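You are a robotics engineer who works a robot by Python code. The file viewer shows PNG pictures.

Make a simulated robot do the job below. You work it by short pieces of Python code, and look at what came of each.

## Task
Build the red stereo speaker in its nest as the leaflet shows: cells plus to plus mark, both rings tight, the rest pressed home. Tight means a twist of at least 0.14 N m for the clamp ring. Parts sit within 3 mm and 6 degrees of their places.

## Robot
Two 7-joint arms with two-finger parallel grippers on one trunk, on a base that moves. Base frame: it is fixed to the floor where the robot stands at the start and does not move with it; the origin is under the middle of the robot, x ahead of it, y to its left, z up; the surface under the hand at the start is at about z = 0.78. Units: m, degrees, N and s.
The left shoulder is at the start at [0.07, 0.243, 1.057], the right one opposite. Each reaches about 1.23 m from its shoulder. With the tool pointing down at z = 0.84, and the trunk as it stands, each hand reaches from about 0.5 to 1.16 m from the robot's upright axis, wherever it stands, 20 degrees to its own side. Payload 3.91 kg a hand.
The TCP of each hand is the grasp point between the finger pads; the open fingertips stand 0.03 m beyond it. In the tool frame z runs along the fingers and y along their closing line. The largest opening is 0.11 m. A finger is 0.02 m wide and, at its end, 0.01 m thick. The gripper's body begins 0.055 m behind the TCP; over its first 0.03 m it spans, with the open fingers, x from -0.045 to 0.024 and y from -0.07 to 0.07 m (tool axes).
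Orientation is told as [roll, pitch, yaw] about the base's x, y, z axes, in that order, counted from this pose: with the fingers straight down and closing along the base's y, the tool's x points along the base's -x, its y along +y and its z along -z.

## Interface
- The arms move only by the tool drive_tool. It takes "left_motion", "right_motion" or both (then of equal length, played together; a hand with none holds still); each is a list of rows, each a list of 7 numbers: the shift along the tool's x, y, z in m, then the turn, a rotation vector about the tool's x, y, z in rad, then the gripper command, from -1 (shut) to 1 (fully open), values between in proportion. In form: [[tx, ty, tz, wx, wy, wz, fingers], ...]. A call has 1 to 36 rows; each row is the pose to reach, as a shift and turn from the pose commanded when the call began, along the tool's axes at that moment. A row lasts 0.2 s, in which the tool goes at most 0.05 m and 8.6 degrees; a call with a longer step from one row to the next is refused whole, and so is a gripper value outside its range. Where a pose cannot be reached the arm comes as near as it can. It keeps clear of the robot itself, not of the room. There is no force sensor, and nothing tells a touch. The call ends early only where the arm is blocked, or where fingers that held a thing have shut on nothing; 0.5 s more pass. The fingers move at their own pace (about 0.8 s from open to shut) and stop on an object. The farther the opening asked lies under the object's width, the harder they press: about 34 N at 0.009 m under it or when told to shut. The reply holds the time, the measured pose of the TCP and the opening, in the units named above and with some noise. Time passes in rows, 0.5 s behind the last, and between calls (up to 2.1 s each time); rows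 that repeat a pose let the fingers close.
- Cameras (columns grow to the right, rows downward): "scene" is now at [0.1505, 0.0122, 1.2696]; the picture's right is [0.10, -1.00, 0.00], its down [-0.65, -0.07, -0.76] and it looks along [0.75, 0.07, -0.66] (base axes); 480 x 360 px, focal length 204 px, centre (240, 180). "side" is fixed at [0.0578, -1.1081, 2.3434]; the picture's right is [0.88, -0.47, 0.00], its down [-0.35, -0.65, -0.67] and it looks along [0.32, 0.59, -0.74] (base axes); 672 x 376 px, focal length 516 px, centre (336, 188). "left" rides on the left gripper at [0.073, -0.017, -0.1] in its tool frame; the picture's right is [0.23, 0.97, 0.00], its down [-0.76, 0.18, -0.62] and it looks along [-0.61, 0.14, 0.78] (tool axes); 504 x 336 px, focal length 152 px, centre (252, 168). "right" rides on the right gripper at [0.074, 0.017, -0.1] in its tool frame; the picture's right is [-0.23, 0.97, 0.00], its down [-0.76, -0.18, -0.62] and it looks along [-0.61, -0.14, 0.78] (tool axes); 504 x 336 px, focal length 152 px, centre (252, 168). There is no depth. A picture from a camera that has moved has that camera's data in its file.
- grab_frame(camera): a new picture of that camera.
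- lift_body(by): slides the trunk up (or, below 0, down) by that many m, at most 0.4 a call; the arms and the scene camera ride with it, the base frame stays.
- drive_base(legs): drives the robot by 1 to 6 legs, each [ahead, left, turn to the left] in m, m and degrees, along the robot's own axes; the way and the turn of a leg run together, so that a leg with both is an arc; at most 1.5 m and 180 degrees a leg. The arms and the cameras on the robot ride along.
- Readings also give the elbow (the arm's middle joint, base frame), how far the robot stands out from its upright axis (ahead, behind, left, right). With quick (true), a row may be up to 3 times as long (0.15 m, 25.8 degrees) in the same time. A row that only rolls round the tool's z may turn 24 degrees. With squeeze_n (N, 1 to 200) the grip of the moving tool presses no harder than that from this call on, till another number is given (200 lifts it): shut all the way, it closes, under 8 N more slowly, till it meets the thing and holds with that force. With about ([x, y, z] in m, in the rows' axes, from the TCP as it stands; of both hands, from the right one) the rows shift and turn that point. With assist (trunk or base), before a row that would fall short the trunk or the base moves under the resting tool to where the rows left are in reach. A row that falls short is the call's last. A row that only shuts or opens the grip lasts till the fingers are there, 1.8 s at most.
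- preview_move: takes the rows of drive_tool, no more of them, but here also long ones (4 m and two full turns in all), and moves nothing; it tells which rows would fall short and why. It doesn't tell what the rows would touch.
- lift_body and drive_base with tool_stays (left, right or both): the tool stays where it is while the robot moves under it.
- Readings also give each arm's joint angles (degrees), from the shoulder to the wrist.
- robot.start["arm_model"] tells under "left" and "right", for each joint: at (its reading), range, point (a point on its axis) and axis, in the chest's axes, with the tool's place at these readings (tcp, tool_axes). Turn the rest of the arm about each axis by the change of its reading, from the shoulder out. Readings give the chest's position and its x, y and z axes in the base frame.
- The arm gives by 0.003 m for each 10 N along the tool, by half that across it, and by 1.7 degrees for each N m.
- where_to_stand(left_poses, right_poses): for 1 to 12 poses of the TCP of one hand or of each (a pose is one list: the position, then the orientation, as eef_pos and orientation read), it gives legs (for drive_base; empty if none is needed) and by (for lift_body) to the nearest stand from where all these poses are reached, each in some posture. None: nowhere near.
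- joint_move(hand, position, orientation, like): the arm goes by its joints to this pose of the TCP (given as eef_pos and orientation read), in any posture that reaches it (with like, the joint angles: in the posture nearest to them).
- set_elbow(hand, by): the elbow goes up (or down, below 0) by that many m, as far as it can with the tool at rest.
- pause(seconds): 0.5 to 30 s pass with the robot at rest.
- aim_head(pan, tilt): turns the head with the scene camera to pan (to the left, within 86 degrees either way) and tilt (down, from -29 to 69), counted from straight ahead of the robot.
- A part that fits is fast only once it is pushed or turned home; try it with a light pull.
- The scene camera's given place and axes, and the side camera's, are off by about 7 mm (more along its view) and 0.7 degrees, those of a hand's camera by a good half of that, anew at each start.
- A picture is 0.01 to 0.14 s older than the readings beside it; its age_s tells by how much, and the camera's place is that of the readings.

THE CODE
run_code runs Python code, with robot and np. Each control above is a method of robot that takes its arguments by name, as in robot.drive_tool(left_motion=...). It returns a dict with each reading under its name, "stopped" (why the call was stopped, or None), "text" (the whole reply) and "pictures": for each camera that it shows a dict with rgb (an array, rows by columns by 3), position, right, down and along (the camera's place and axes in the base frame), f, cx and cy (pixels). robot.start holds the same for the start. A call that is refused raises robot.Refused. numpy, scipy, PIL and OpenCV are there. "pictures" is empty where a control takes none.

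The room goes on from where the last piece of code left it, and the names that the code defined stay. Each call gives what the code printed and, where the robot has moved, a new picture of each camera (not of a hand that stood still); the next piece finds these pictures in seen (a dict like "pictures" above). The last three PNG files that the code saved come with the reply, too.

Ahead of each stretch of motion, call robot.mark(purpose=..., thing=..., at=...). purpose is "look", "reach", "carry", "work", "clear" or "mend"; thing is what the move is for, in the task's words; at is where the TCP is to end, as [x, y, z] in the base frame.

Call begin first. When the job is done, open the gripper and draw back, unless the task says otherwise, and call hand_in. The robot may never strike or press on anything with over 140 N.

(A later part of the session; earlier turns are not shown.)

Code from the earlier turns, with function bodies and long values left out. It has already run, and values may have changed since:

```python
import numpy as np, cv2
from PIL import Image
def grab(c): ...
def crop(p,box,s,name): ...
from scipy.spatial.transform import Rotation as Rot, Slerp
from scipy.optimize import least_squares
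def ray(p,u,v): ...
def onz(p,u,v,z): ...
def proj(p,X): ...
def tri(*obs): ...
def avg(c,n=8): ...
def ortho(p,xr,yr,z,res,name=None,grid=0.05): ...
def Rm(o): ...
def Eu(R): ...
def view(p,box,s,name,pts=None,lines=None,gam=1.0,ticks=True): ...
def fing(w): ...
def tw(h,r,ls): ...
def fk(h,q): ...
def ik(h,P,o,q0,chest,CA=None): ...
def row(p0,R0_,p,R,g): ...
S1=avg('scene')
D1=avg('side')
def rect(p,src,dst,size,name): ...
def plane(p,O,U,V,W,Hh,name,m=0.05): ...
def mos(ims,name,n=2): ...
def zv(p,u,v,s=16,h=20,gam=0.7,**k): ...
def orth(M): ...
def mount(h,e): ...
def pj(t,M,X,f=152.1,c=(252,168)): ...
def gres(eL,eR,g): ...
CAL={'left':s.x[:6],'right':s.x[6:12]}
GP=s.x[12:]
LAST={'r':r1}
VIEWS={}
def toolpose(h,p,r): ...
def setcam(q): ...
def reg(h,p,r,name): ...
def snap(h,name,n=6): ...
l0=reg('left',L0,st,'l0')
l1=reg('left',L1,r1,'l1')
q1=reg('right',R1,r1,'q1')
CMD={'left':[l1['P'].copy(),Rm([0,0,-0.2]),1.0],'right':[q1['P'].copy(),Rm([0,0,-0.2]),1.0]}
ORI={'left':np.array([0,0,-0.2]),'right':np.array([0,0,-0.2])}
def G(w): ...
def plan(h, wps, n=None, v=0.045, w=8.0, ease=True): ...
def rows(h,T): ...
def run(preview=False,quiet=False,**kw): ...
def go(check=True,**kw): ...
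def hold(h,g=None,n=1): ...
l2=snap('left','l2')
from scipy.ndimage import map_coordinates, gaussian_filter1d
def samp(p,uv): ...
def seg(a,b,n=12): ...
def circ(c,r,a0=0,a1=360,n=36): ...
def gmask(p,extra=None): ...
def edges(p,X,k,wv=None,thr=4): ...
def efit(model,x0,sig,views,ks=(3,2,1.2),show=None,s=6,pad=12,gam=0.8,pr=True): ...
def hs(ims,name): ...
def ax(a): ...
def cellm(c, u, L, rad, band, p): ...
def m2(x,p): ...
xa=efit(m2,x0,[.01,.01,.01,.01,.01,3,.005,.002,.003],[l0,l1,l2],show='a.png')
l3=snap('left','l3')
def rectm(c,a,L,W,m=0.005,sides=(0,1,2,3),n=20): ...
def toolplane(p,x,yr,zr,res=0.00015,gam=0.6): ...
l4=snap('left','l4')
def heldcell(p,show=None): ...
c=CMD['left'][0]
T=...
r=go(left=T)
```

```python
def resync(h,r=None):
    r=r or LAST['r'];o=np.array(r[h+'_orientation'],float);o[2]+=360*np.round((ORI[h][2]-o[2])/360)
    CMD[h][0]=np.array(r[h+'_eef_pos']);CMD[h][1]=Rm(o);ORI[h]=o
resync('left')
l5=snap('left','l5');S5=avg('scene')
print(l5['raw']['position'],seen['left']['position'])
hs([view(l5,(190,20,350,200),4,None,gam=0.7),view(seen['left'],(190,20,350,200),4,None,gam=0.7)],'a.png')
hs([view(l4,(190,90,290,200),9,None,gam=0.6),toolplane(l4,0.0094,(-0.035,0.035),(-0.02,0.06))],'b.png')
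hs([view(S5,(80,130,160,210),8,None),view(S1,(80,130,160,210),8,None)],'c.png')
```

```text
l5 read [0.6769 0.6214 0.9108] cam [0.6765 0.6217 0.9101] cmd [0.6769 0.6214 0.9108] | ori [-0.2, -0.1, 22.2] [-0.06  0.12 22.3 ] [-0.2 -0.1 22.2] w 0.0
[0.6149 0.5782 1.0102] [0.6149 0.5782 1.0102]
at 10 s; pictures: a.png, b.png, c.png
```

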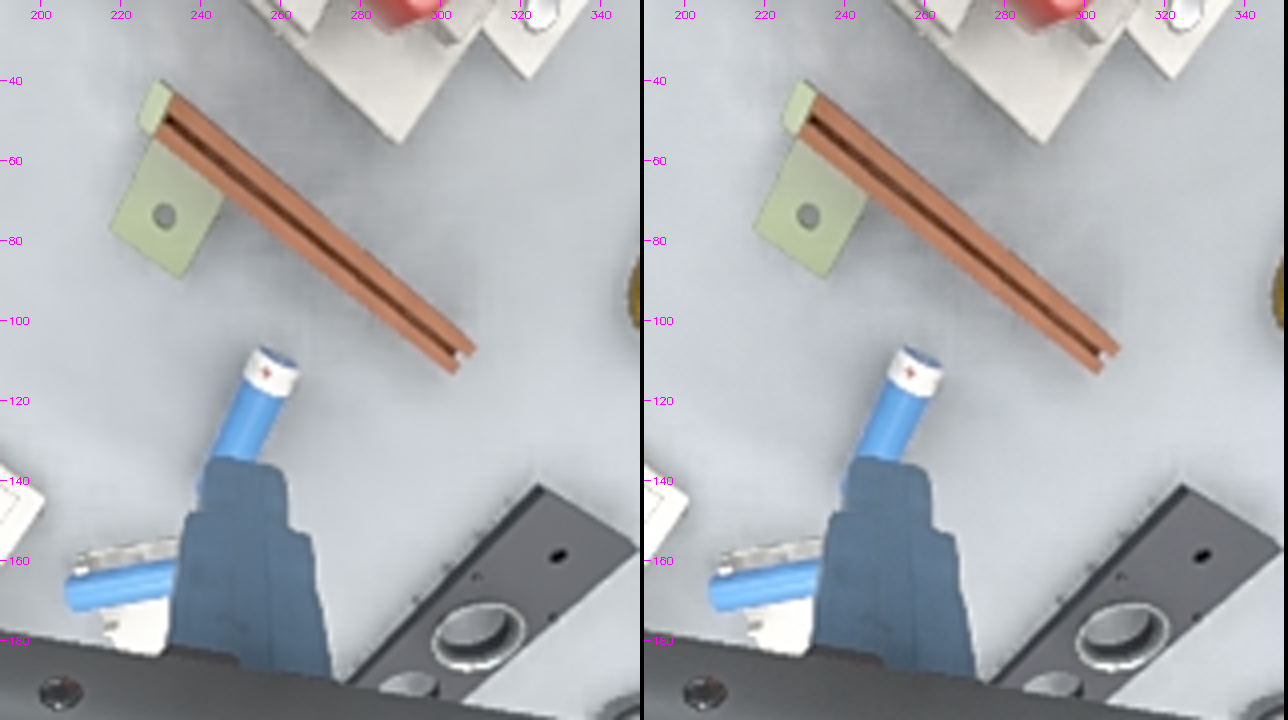

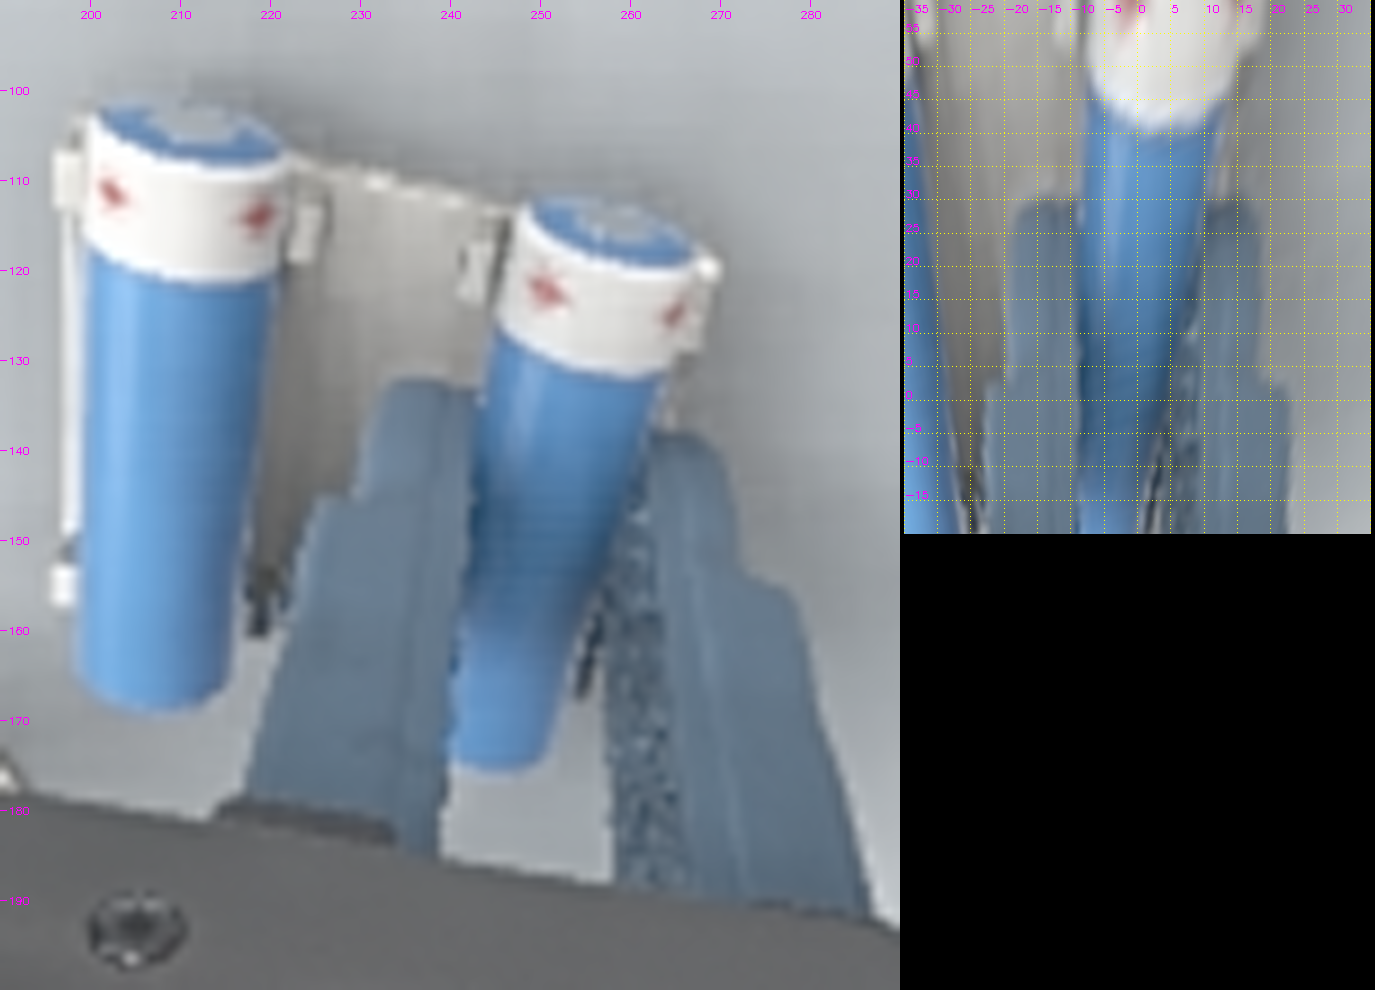

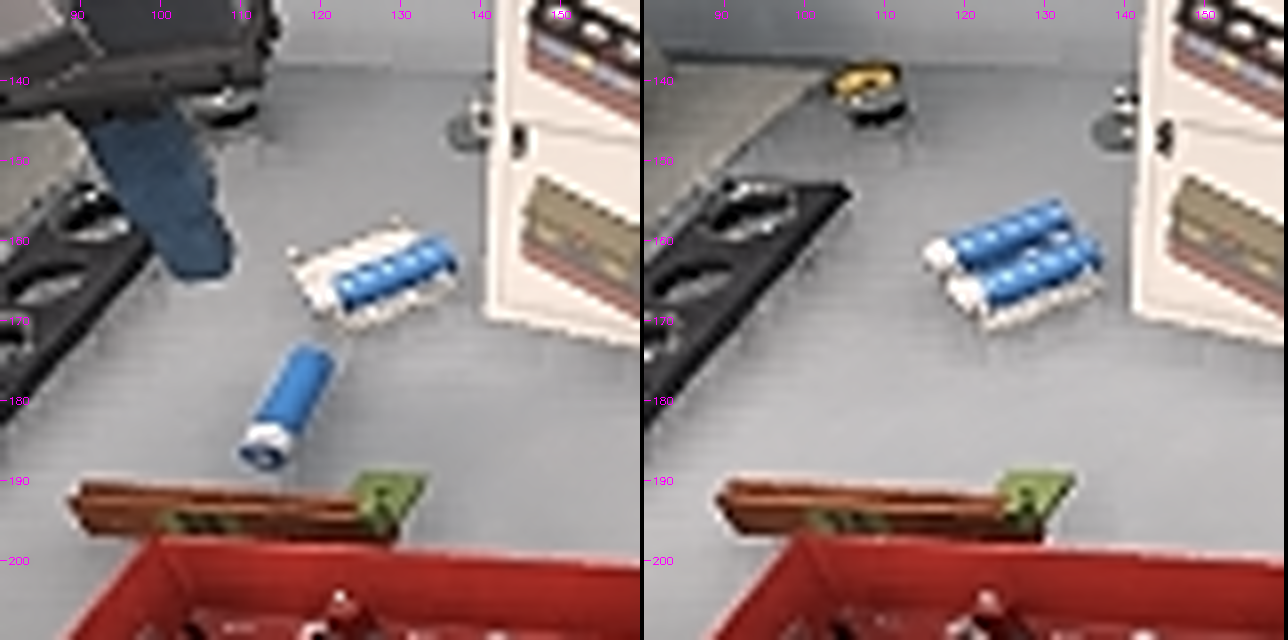

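```python
LM={}
def lmcirc(name,X,rad,views,wv=None,ks=(2.5,1.5,1),a=(0,360),show=None):
    ims=[]
    for n in views:
        p=VIEWS[n]
        m=lambda x,p:[(circ([x[0],x[1],X[2]],x[2],*a),wv)]
        x=efit(m,[X[0],X[1],rad],[.005,.005,.001],[p],ks=ks,pr=False)
        uv=proj(p,[x[0],x[1],X[2]]);LM.setdefault(name,{'X':np.array(X,float),'o':{}})['o'][n]=(uv,0.2)
        hh=int(np.abs(proj(p,m(x,p)[0][0])-uv).max())+4;u,v=np.round(uv).astype(int)
        ims.append(view(p,(max(0,u-hh),max(0,v-hh),u+hh,v+hh),max(2,100//hh),None,lines=[m(x,p)[0][0]],ticks=False,gam=0.7))
    H=max(i.shape[0] for i in ims)
    return np.hstack([np.pad(i,((0,H-i.shape[0]),(0,4),(0,0))) for i in ims])
def lmcorner(name,X,d1,d2,views,ks=(2.5,1.5,1)):
    ims=[];d1=np.array(d1,float);d2=np.array(d2,float)
    for n in views:
        p=VIEWS[n]
        def m(x,p):
            c=np.array([x[0],x[1],X[2]]);e1=Rot.from_rotvec(p['along']*x[2]).apply(d1);e2=Rot.from_rotvec(p['along']*x[3]).apply(d2)
            return [seg(c+e1*0.15,c+e1,16),seg(c+e2*0.15,c+e2,16)]
        x=efit(m,[X[0],X[1],0,0],[.005,.005,.03,.03],[p],ks=ks,pr=False)
        uv=proj(p,[x[0],x[1],X[2]]);LM.setdefault(name,{'X':np.array(X,float),'o':{}})['o'][n]=(uv,0.3)
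        hh=int(np.abs(proj(p,np.vstack(m(x,p)))-uv).max())+3;u,v=np.round(uv).astype(int)
        ims.append(view(p,(max(0,u-hh),max(0,v-hh),u+hh,v+hh),max(1,100//hh),None,lines=m(x,p),ticks=False,gam=0.7))
    H=max(i.shape[0] for i in ims)
    return np.hstack([np.pad(i,((0,H-i.shape[0]),(0,4),(0,0))) for i in ims])
def vs(ims,name):
    W=max(i.shape[1] for i in ims)
    Image.fromarray(np.vstack([np.pad(i,((0,4),(0,W-i.shape[1]),(0,0))) for i in ims])).save(name)
print('tab hole',tri((l0,273.7,128.3),(l1,235,109.2),(l5,231,73.8),(l2,89.5,27.5),(l3,19.5,21)))
print('knob hole',tri((l0,334,145.8),(l1,302.7,129.2),(l5,329.7,158.8)))
print('nest corner',tri((l1,256,92.3),(l5,289.7,56)))
print('leaf BL',tri((l0,266,160),(l1,232.3,146.3),(l2,188.5,126),(l5,201,145.5),(l3,170.5,147.5)))
print('baffle near R',tri((l0,327.3,138),(l1,294.6,120.5),(l5,324.5,141)))
print('baffle far R',tri((l1,278.2,174.3),(l2,345,111),(l3,373,128)))
print('ring',tri((l0,338,110.5),(l1,302.2,87.8),(l5,371.5,87)))
print('driver',tri((l1,279.3,190.3),(l2,377,153),(l3,415,178)))
print('loud',tri((l1,304.5,167),(l2,427,1)))
print('leaf BR',tri((l0,139,113.5),(l1,85,92)))
view(l5,(0,0,504,336),3,'a.png');view(l2,(0,0,504,336),3,'b.png');view(l3,(300,0,504,210),6,'c.png',gam=0.7)
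```

```text
tab hole (array([0.6511, 0.5716, 0.7814]), [array([-0. ,  0.1]), array([-0.3,  0.4]), array([-0.4, -0.8]), array([-0.2, -2.4]), array([0.4, 0. ])])
knob hole (array([0.6601, 0.7855, 0.792 ]), [array([0.2, 0. ]), array([-0.1,  0.1]), array([-0.1, -0.3])])
nest corner (array([0.5924, 0.6213, 0.7841]), [array([0.3, 0.2]), array([-0.3, -0.7])])
leaf BL (array([0.7744, 0.5832, 0.7822]), [array([0.1, 0.3]), array([0.2, 0.3]), array([-0.3, -0.3]), array([-0.4, -1. ]), array([0.4, 0.1])])
baffle near R (array([0.6428, 0.754 , 0.7833]), [array([0.1, 0.1]), array([0. , 0.2]), array([-0. , -0.7])])
baffle far R (array([0.8548, 0.7752, 0.7889]), [array([0.3, 0.2]), array([-0.6,  0.1]), array([-0.9, -0. ])])
ring (array([0.5537, 0.7355, 0.788 ]), [array([ 0.6, -0.1]), array([-0.4, -0. ]), array([-0.7,  0.1])])
driver (array([0.9137, 0.7944, 0.8167]), [array([-0.1,  0.5]), array([-0.4, -2.1]), array([-0.4,  0.8])])
loud (array([0.7857, 0.8446, 0.8048]), [array([-0.6, -0.6]), array([ 5.1, -1.1])])
leaf BR (array([0.6952, 0.1712, 0.7815]), [array([ 0.1, -0.2]), array([-0.1,  0.2])])
at 10 s; pictures: a.png, b.png, c.png
```

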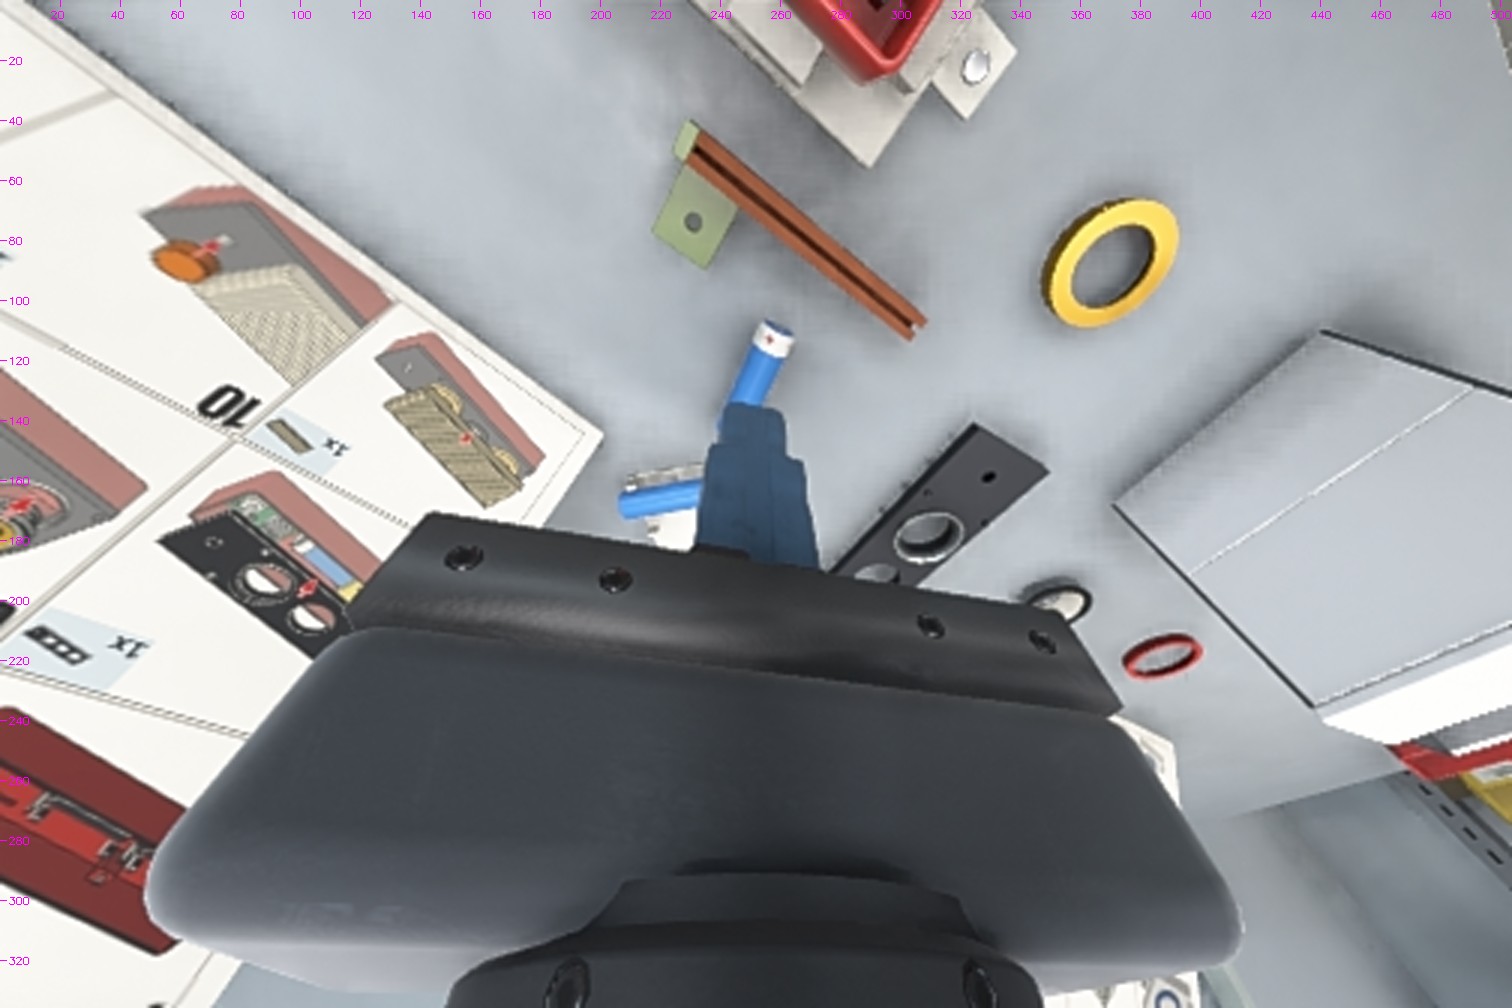

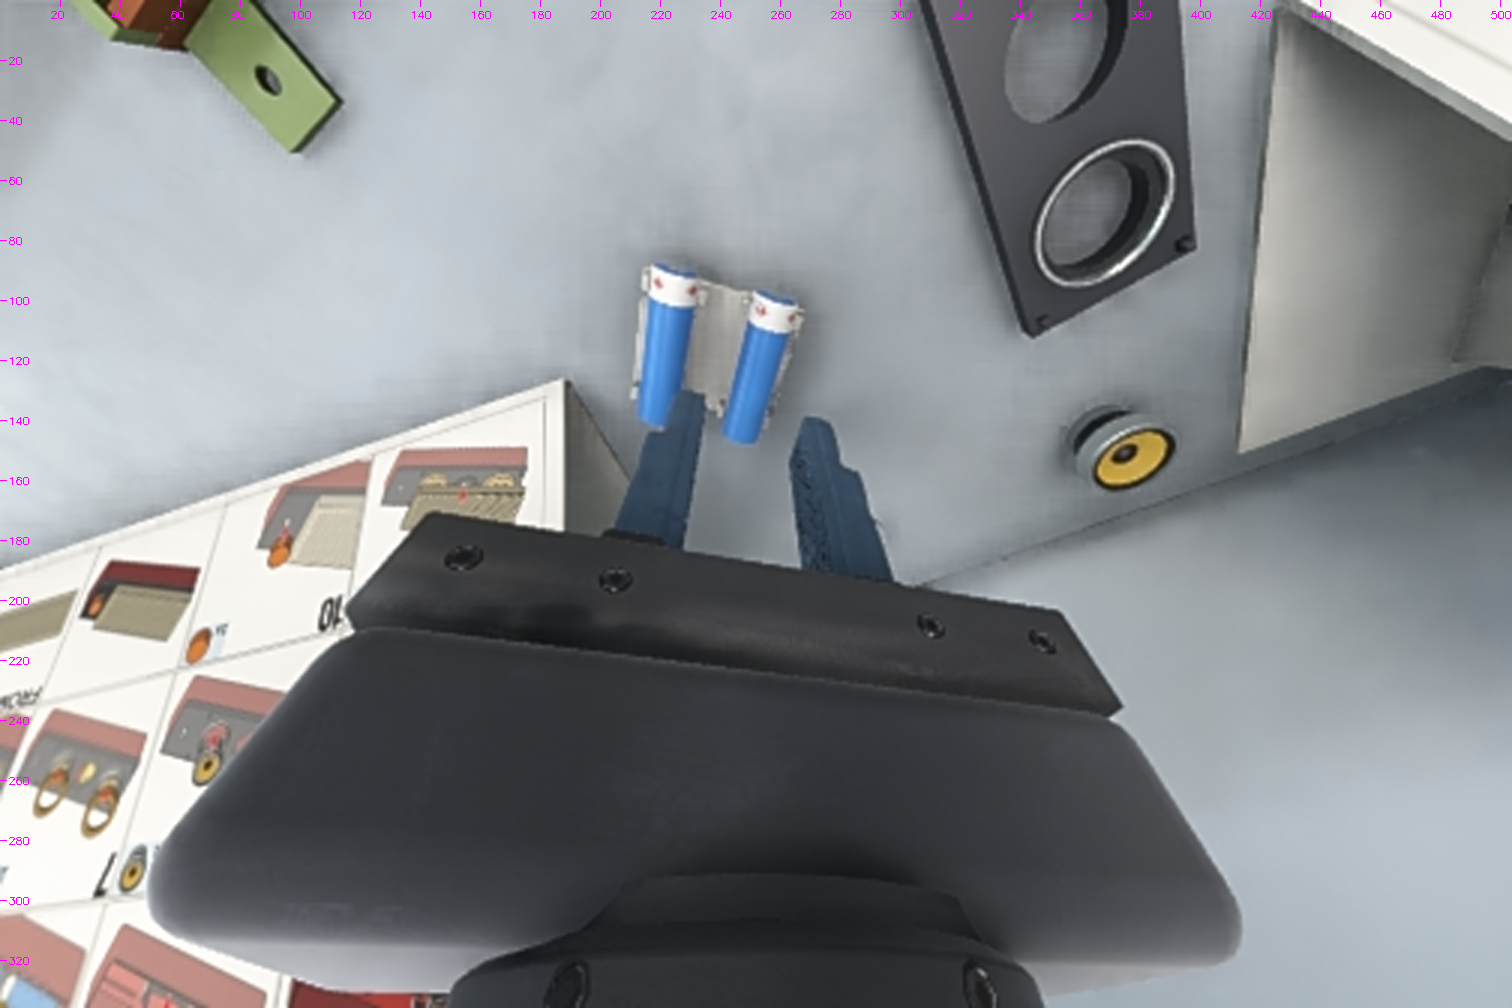

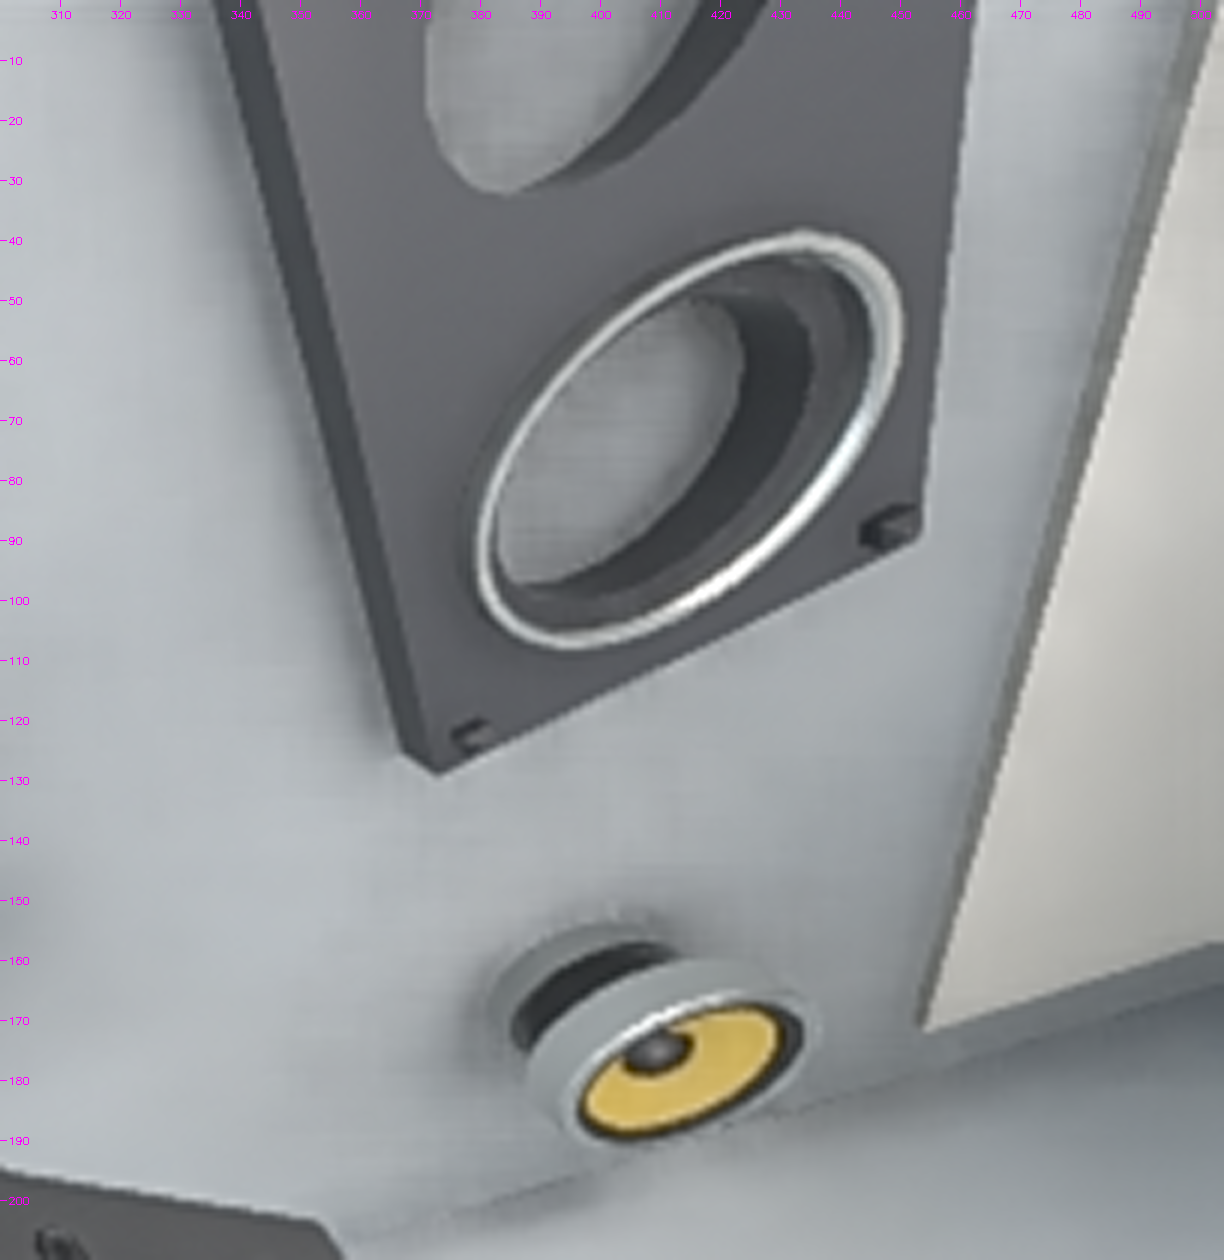

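```python
t1=tri((l5,217.3,76.5),(l2,113.5,34))[0];t2=tri((l5,235.3,89.5),(l2,98.5,51))[0];print(t1,t2)
c1=tri((l2,368.3,71),(l3,414.5,73),(l1,288.5,169.5))[0];c2=tri((l5,309.7,179),(l1,297.5,145))[0];print(c1,c2)
bfl=tri((l2,398.7,82.5),(l3,453.5,90),(l1,293.5,176))[0];bnl=tri((l5,349.7,157),(l1,314,123),(l0,345,140.5))[0];print(bfl,bnl)
lb=tri((l2,413,151.3),(l3,453,172))[0];drv=tri((l2,377.5,153.3),(l3,413.5,178),(l1,279.3,190.8))[0];print(lb,drv)
bu=np.array([0.995,0.098,0]);bv=np.array([-0.098,0.995,0]);X_=np.array([1.,0,0]);Y_=np.array([0,1.,0])
A=['l0','l1','l2','l3','l4','l5']
ims=[lmcorner('t1',t1,-0.018*X_,0.018*Y_,A),lmcorner('t2',t2,-0.018*X_,-0.018*Y_,A),
lmcorner('BL',[0.7744,0.583,0.782],0.03*np.array([-0.19,-0.98,0]),0.03*np.array([0.49,-0.095,0.866]),A),
lmcorner('BR',[0.6952,0.1712,0.7815],0.04*np.array([0.19,0.98,0]),0.04*np.array([0.49,-0.095,0.866]),['l0','l1','q0','q1']),
lmcorner('nest1',[0.5924,0.6213,0.784],-0.02*X_,-0.02*Y_,['l1','l5']),
lmcirc('ringL',[0.5537,0.7355,0.789],0.0265,['l0','l1','l5'],wv=[0.5,0.4,-0.9],ks=(3,2,1))]
vs(ims,'a.png')
ims=[lmcorner('bfr',[0.8548,0.7752,0.7889],-0.03*bu,0.03*bv,['l1','l2','l3','l4'],ks=(1.5,1)),lmcorner('bfl',bfl,-0.025*bu,-0.025*bv,['l1','l2','l3','l4']),
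lmcorner('bnl',bnl,0.03*bu,-0.03*bv,['l0','l1','l5']),
lmcorner('lb',lb,-0.04*X_,0.04*Y_,['l2','l3','l4']),
lmcirc('drvL',drv,0.0135,['l2','l3','l4']),
lmcirc('col1',c1,0.0215,['l2','l3','l4'])]
vs(ims,'b.png')
```

```text
[0.6634 0.5646 0.7586] [0.6675 0.5804 0.8025]
[0.8166 0.8001 0.7977] [0.7129 0.7903 0.7969]
[0.8497 0.8346 0.7899] [0.6355 0.8116 0.7904]
[0.9809 0.8661 0.7799] [0.9221 0.7984 0.8105]
at 10 s; pictures: a.png, b.png
```

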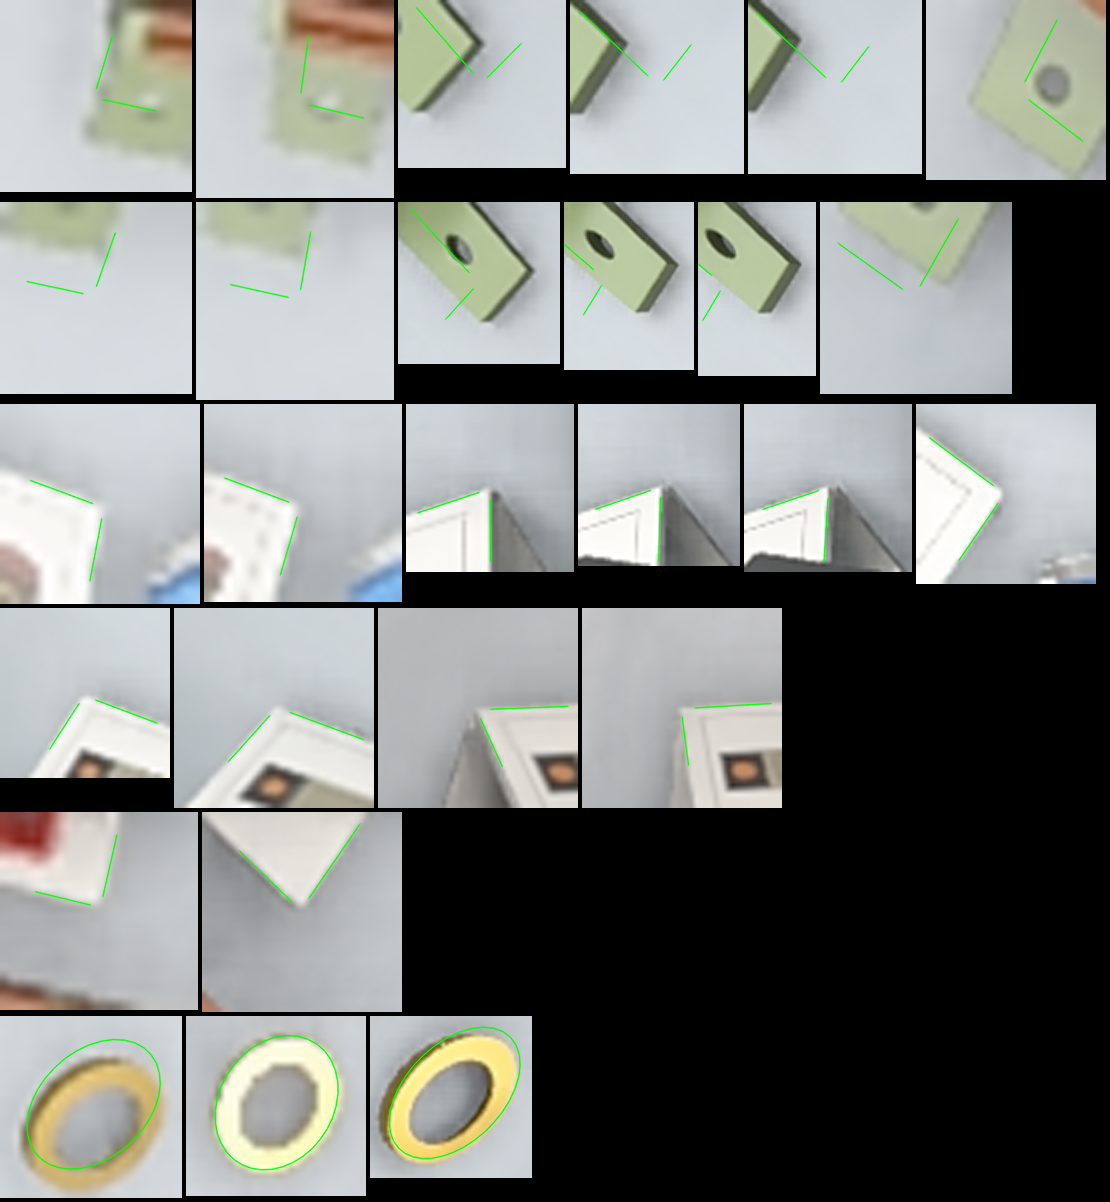

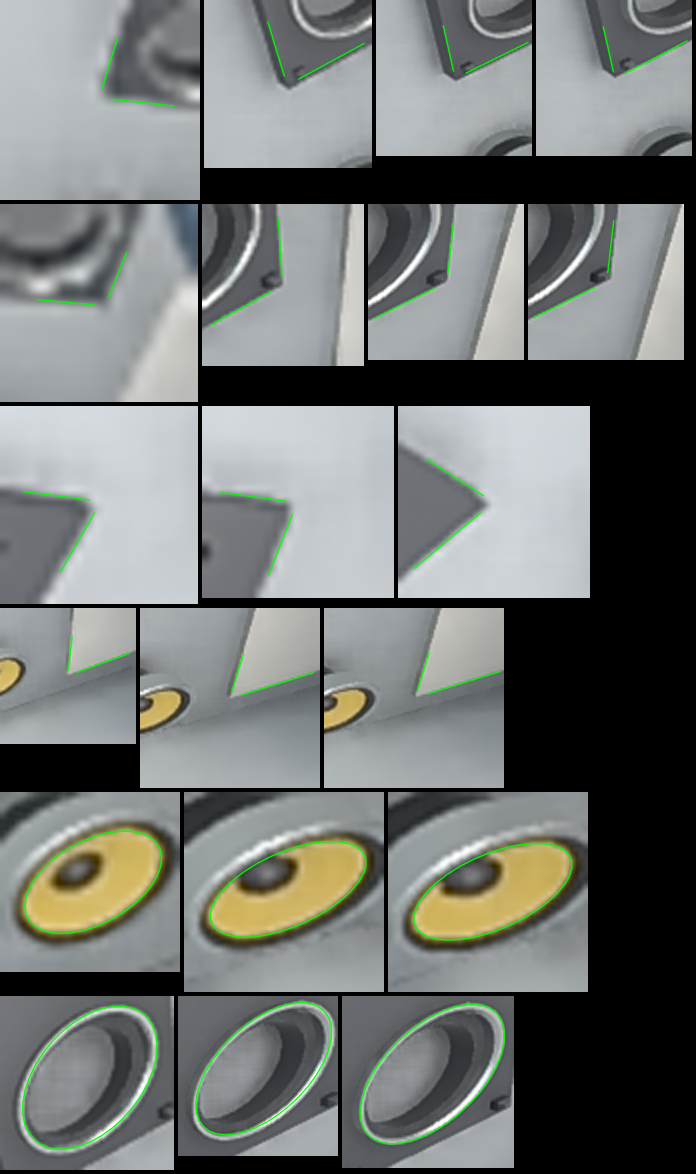

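```python
_edges=edges
def edges(p,X,k,wv=None,thr=4):
    if not isinstance(wv,str): return _edges(p,X,k,wv,thr)
    q=proj(p,X);t=np.gradient(q,axis=0);t/=np.linalg.norm(t,axis=1)[:,None]+1e-12;nn=np.stack([-t[:,1],t[:,0]],-1)
    s=np.arange(-k-3,k+3.01,0.1);I=samp(p,q[:,None]+nn[:,None]*s[None,:,None]).mean(2)
    m=np.maximum(gaussian_filter1d(I,8,axis=1,order=2)*(-100 if wv=='ridge' else 100),0)
    pk=np.zeros_like(m);pk[:,1:-1]=np.where((m[:,1:-1]>=m[:,2:])&(m[:,1:-1]>=m[:,:-2]),m[:,1:-1],0)
    sc=pk*(abs(s)<=k);j=sc.argmax(1);e=q+nn*s[j][:,None];ok=sc.max(1)>2
    if 'mask' not in p: p['mask']=gmask(p)
    H,W=p['mask'].shape;ok&=(e[:,0]>1)&(e[:,0]<W-1)&(e[:,1]>1)&(e[:,1]<H-1)
    ok&=p['mask'][np.clip(e[:,1].astype(int),0,H-1),np.clip(e[:,0].astype(int),0,W-1)]==0
    return e,nn,ok
for k in('t1','t2','ringL','bfr','col1'): LM.pop(k)
t1=tri((l5,217.3,76.5),(l2,97.5,51))[0];t2=tri((l5,235.3,89.5),(l2,112.5,34))[0];print(t1,t2)
YEL=[-0.5,-0.4,0.9]
bfr=tri((l1,278.2,174.3),(l2,344.3,112.7),(l3,373,129.2))[0]
vs([lmcorner('t1',t1,-0.018*X_,0.018*Y_,A),lmcorner('t2',t2,-0.018*X_,-0.018*Y_,A),lmcirc('ringL',[0.5537,0.7355,0.789],0.0265,['l0','l1','l5'],wv=YEL,ks=(3,2,1)),
 lmcorner('bfr',bfr,-0.03*bu,0.03*bv,['l1','l2','l3','l4'],ks=(1.5,1)),lmcirc('col1',c1,0.0215,['l2','l3','l4'],wv='ridge')],'a.png')
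CURL={'l0':1,'l1':1}
def BA(names=None,fixcal=False,pr=True):
    lm=[k for k in LM if len(LM[k]['o'])>1 or 'sig' in LM[k]]
    vn=sorted({n for k in lm for n in LM[k]['o']});iv={n:i for i,n in enumerate(vn)}
    nv=len(vn)
    def unpack(x): return {'left':x[:6],'right':x[6:12]},x[12:19],x[19:19+6*nv].reshape(-1,6),x[19+6*nv:].reshape(-1,3)
    ob=[(iv[n],j,*uv,sg) for j,k in enumerate(lm) for n,(uv,sg) in LM[k]['o'].items()];ob=np.array(ob);I=ob[:,0].astype(int);J=ob[:,1].astype(int)
    P0=np.array([VIEWS[n]['P0'] for n in vn]);RR=np.array([VIEWS[n]['R0'] for n in vn]);hh=np.array([VIEWS[n]['h']=='right' for n in vn]).astype(int)
    def f(x):
        cal,g,dv,X=unpack(x);mm=[mount(h,cal[h]) for h in('left','right')]
        t=np.array([m[0] for m in mm])[hh];M=np.array([m[1] for m in mm])[hh]
        R=Rot.from_rotvec(dv[:,3:]).as_matrix()@RR;o=P0+dv[:,:3]+np.einsum('nij,nj->ni',R,t);C=R@M
        q=np.einsum('ni,nij->nj',X[J]-o[I],C[I]);r=((np.array([252,168])+152.1*q[:,:2]/q[:,2:]-ob[:,2:4])/ob[:,4:]).ravel()
        return np.r_[np.sign(r)*np.sqrt(4*np.log1p(r*r/4)),(dv/[.0005,.0005,.0005,.0013,.0013,.0013]).ravel(),gres(cal['left'],cal['right'],g)]
    x0=np.r_[CAL['left'],CAL['right'],GP,np.zeros(6*nv),np.ravel([LM[k]['X'] for k in lm])]
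    s=least_squares(f,x0,x_scale=0.001);cal,g,dv,X=unpack(s.x);sd=unpack(np.sqrt(np.diag(np.linalg.pinv(s.jac.T@s.jac))))
    CAL.update(cal);GP[:]=g
    for n in vn:
        q=VIEWS[n];q['P']=q['P0']+dv[iv[n],:3];q['R']=Rot.from_rotvec(dv[iv[n],3:]).as_matrix()@q['R0']
    for q in VIEWS.values(): setcam(q)
    for j,k in enumerate(lm): LM[k]['X']=X[j]
    if pr:
        for h in cal: print(h,cal[h],'sd',sd[0][h],mount(h,cal[h])[0])
        print('g',g,'rms',np.sqrt(np.mean(s.fun[:2*len(ob)]**2)))
        for n in vn:
            if names is None or n in names: print(n,'dP mm',np.round(dv[iv[n],:3]*1000,1),'deg',np.round(np.degrees(dv[iv[n],3:]),2),'P',VIEWS[n]['P'],'-cmd',None if VIEWS[n]['cmd'] is None else np.round((VIEWS[n]['P']-VIEWS[n]['cmd'][0])*1000,1))
        rr=s.fun[:2*len(ob)].reshape(-1,2)
        for j,k in enumerate(lm):
            if names is None or any(n in names for n in LM[k]['o']): print(k,X[j],'sd',np.round(sd[3][j]*1000,1),'maxres',np.round(np.abs(rr[J==j]).max(),1))
def blob(p,uv,wv,h=3):
    u,v=uv
    for i in range(4):
        a,b=np.meshgrid(np.arange(-h,h+.01,.25),np.arange(-h,h+.01,.25));I=samp(p,np.stack([u+a,v+b],-1))@np.array(wv,float)
        I=np.maximum(I-(0.4*I.max()+0.6*np.median(I)),0)*(a*a+b*b<=h*h);u+=(I*a).sum()/I.sum();v+=(I*b).sum()/I.sum()
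    return np.array([u,v])
LM['pA1']={'X':np.array([0.76,0.65,0.8]),'o':{n:(blob(VIEWS[n],uv,[0.3,-1,0],2.2),0.3) for n,uv in(('l2',(219.3,94.3)),('l3',(205.5,110.5)),('l4',(202.5,111.5)))}}
LM['pA2']={'X':np.array([0.77,0.66,0.8]),'o':{n:(blob(VIEWS[n],uv,[0.3,-1,0],2.2),0.3) for n,uv in(('l2',(230.8,96.7)),('l3',(221.5,113)),('l4',(218.7,114)))}}
BA()
xa=efit(m2,xa,[.01,.01,.01,.01,.01,3,.005,.002,.003],[l0,l1,l2,l3,l4])
print('cell in tool at grip',l4['R'].T@(np.r_[xa[:2],xa[4]]-l4['P']))
```

```text
[0.6656 0.5584 0.7811] [0.6652 0.5862 0.7819]
left [ 0.001   0.0025 -0.0072 -0.0033  0.0062  0.0049] sd [0.0003 0.0005 0.0009 0.0019 0.0015 0.0014] [ 0.0762 -0.0168 -0.1072]
right [ 0.002   0.0012  0.0112 -0.0024 -0.0013 -0.0072] sd [0.0003 0.0005 0.0008 0.0027 0.0022 0.0013] [ 0.0654  0.0174 -0.092 ]
g [ 0.0094  0.03    0.0228 -0.0623  0.0249  0.0456  0.0001] rms 0.8663921214150937
l0 dP mm [-0.1  0.1  0. ] deg [ 0.03  0.02 -0.02] P [0.5463 0.4729 1.126 ] -cmd None
l1 dP mm [0.4 0.1 0.2] deg [ 0.01 -0.05 -0.01] P [0.5774 0.6014 1.1258] -cmd None
l2 dP mm [-0.7  0.4 -0.2] deg [0.03 0.   0.05] P [0.8072 0.664  0.8782] -cmd [-2.8 -2.   3.2]
l3 dP mm [ 0.1  0.2 -0.3] deg [ 0.01 -0.04  0.01] P [0.8094 0.6646 0.8209] -cmd [-2.6 -1.4  2.9]
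l4 dP mm [ 0.6 -0.4  0.3] deg [-0.01  0.05 -0.08] P [0.8102 0.6667 0.8192] -cmd [-2.5 -0.4  2.2]
l5 dP mm [-0.3 -0.5 -0. ] deg [-0.04  0.    0.03] P [0.6764 0.6211 0.9105] -cmd [-0.5 -0.3 -0.3]
q0 dP mm [0.1 0.  0. ] deg [ 0.01 -0.01 -0.01] P [ 0.7386 -0.0379  1.0558] -cmd None
q1 dP mm [0.1 0.  0. ] deg [ 0.   -0.01 -0.  ] P [0.7687 0.0905 1.0559] -cmd None
BL [0.773  0.5841 0.7843] sd [0.5 0.6 1.1] maxres 1.0
BR [0.6947 0.1707 0.7819] sd [0.9 0.6 1.4] maxres 0.5
nest1 [0.5928 0.6213 0.787 ] sd [0.6 0.7 3.1] maxres 0.3
bfl [0.8482 0.8328 0.793 ] sd [1.6 1.8 2.3] maxres 1.6
bnl [0.6351 0.815  0.7904] sd [0.9 1.9 2.4] maxres 0.7
lb [0.9764 0.8639 0.7835] sd [3.7 2.5 2.7] maxres 0.4
drvL [0.9268 0.8009 0.808 ] sd [2.4 1.3 2. ] maxres 1.0
t1 [0.6659 0.5578 0.7819] sd [0.5 0.5 0.9] maxres 2.7
t2 [0.6651 0.5861 0.783 ] sd [0.5 0.4 0.9] maxres 0.9
ringL [0.5551 0.7364 0.7892] sd [0.7 0.9 1.6] maxres 0.5
bfr [0.8535 0.7734 0.7936] sd [2.2 1.4 3. ] maxres 3.2
col1 [0.8165 0.7977 0.8019] sd [1.2 1.4 2.3] maxres 3.8
pA1 [0.7598 0.6506 0.7992] sd [0.6 1.2 3.1] maxres 0.4
pA2 [0.7688 0.6601 0.7966] sd [0.8 1.1 3.5] maxres 0.4
fit [  0.8101   0.6659   0.7829   0.6368   0.7942 -43.1877   0.0638   0.0089   0.0109] 
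 sd [0.0001 0.0001 0.0001 0.0001 0.0002 0.1112 0.0001 0.     0.0001] rms px 0.23 n 475
cell in tool at grip [-0.0005 -0.0005  0.025 ]
at 10 s; pictures: a.png
```

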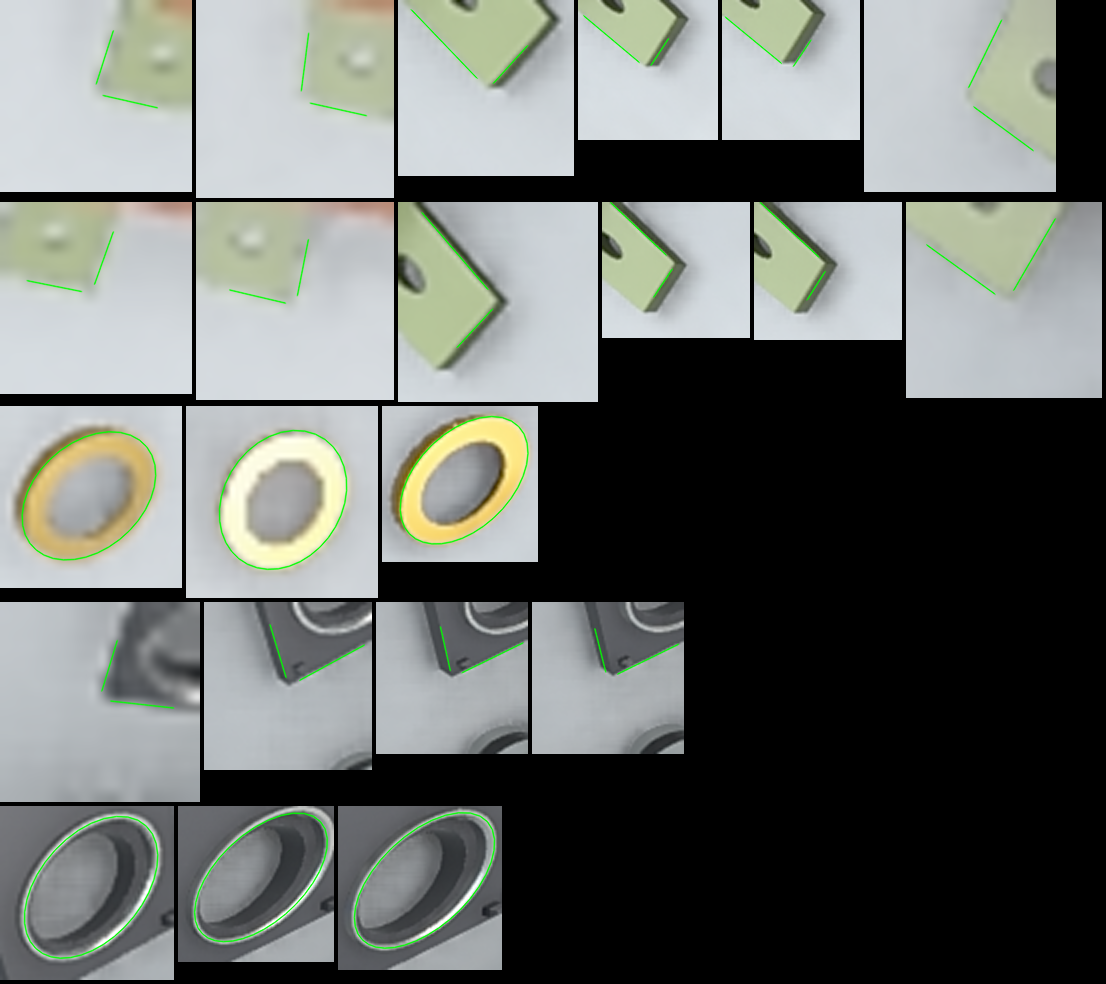

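```python
for k,n in(('t1','l4'),('t1','l3'),('t2','l4'),('bfr','l4'),('col1','l3')): LM[k]['o'].pop(n,None)
a=onz(l5,259.3,108.5,0.789);b=onz(l5,247.5,133,0.789);u=(b-a)/np.linalg.norm(b-a);c=a+u*0.032;yaw=np.degrees(np.arctan2(u[1],u[0]));print(c,yaw)
m1=lambda x,p:cellm(x[:3],ax(x[3])[0],0.0638,0.009,0.0109,p)
xc=efit(m1,[*c,yaw],[.005,.005,.005,5],[l5],show='a.png')
xc=efit(m1,[*c,yaw],[.005,.005,.0001,5],[l5])
D5=avg('side')
mos([ortho(p,(0.6,0.86),(0.53,0.73),0.789,0.0005,None,0.02) for p in(l5,S5,D5)],'b.png',3)
```

```text
[0.6949 0.6339 0.789 ] 10.540701295285125
fit [ 0.6956  0.6363  0.7868 11.7268] 
 sd [0.0007 0.0006 0.0025 0.6135] rms px 0.12 n 35
fit [ 0.6951  0.6358  0.789  11.8431] 
 sd [0.0001 0.0002 0.0001 0.6096] rms px 0.13 n 35
at 10 s; pictures: a.png, b.png
```

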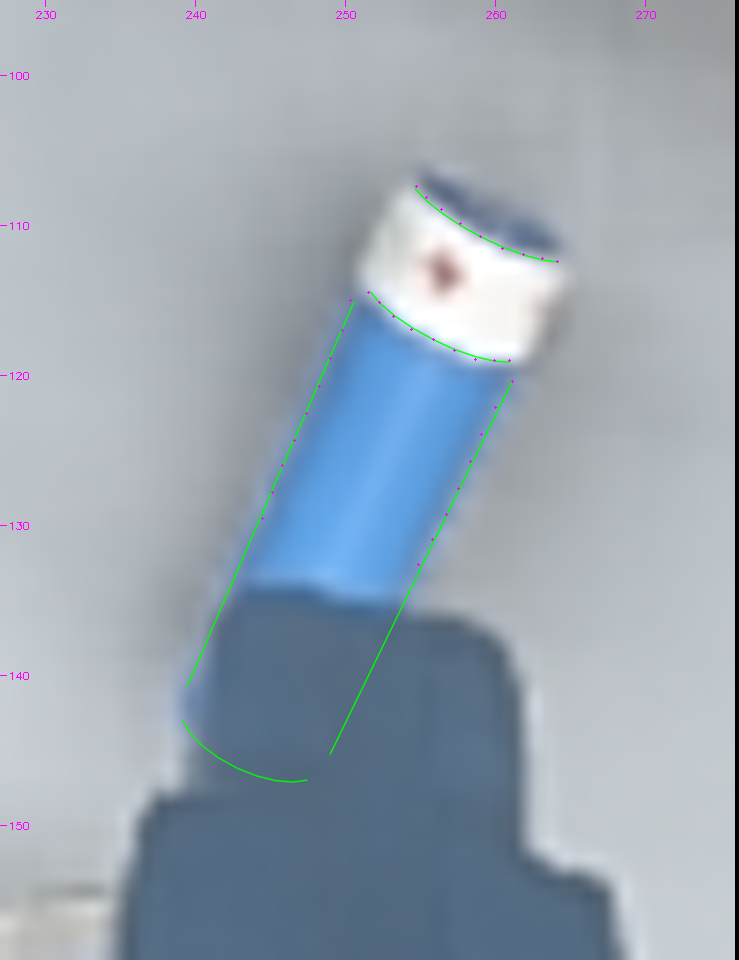

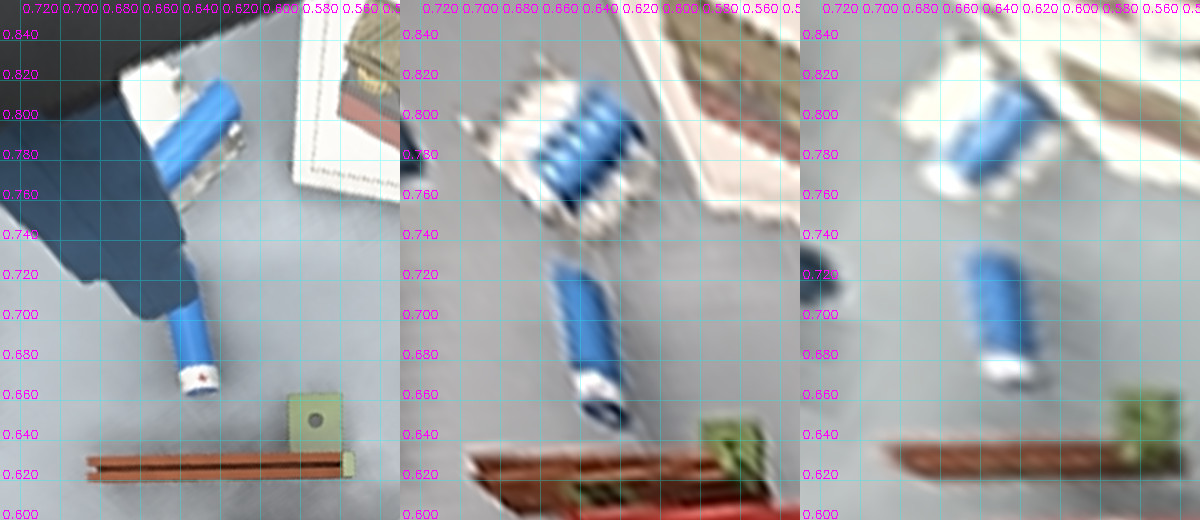

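```python
robot.mark(purpose='mend',thing='fallen cell',at=[0.695,0.636,0.812])
T=plan('left',[([0.6951,0.6358,0.84],[0,0,11.8],None)],n=4);T[:,6]=G(0.04)
r=go(left=T)
l6=snap('left','l6')
xc2=efit(m1,xc,[.005,.005,.0001,5],[l6],show='a.png')
efit(m1,xc,[.005,.005,.005,5],[l6])
```

```text
4 rows: every row is in reach
left t 10.9 pos [0.6922, 0.636, 0.8419] err mm [-2.9  0.2  1.9] ori [0.3, 0.2, 11.9] w 0.0401 q [-33.1, 122.0, 13.4, 112.8, 107.7, -59.3, 43.1] elbow [0.2913, 0.8285, 1.2867] chest z 1.0579
l6 read [0.6922 0.636  0.8419] cam [0.6927 0.6367 0.8421] cmd [0.6951 0.6358 0.84  ] | ori [0.3, 0.2, 11.9] [ 0.2   0.24 11.74] [ 0.   0.  11.8] w 0.0401
fit [ 0.6943  0.636   0.789  11.2539] 
 sd [0.0001 0.0001 0.0001 0.2633] rms px 0.25 n 59
fit [ 0.6948  0.6363  0.7874 11.374 ] 
 sd [0.0002 0.0001 0.0005 0.2656] rms px 0.24 n 59
at 11 s; pictures: scene, left, side, a.png
```

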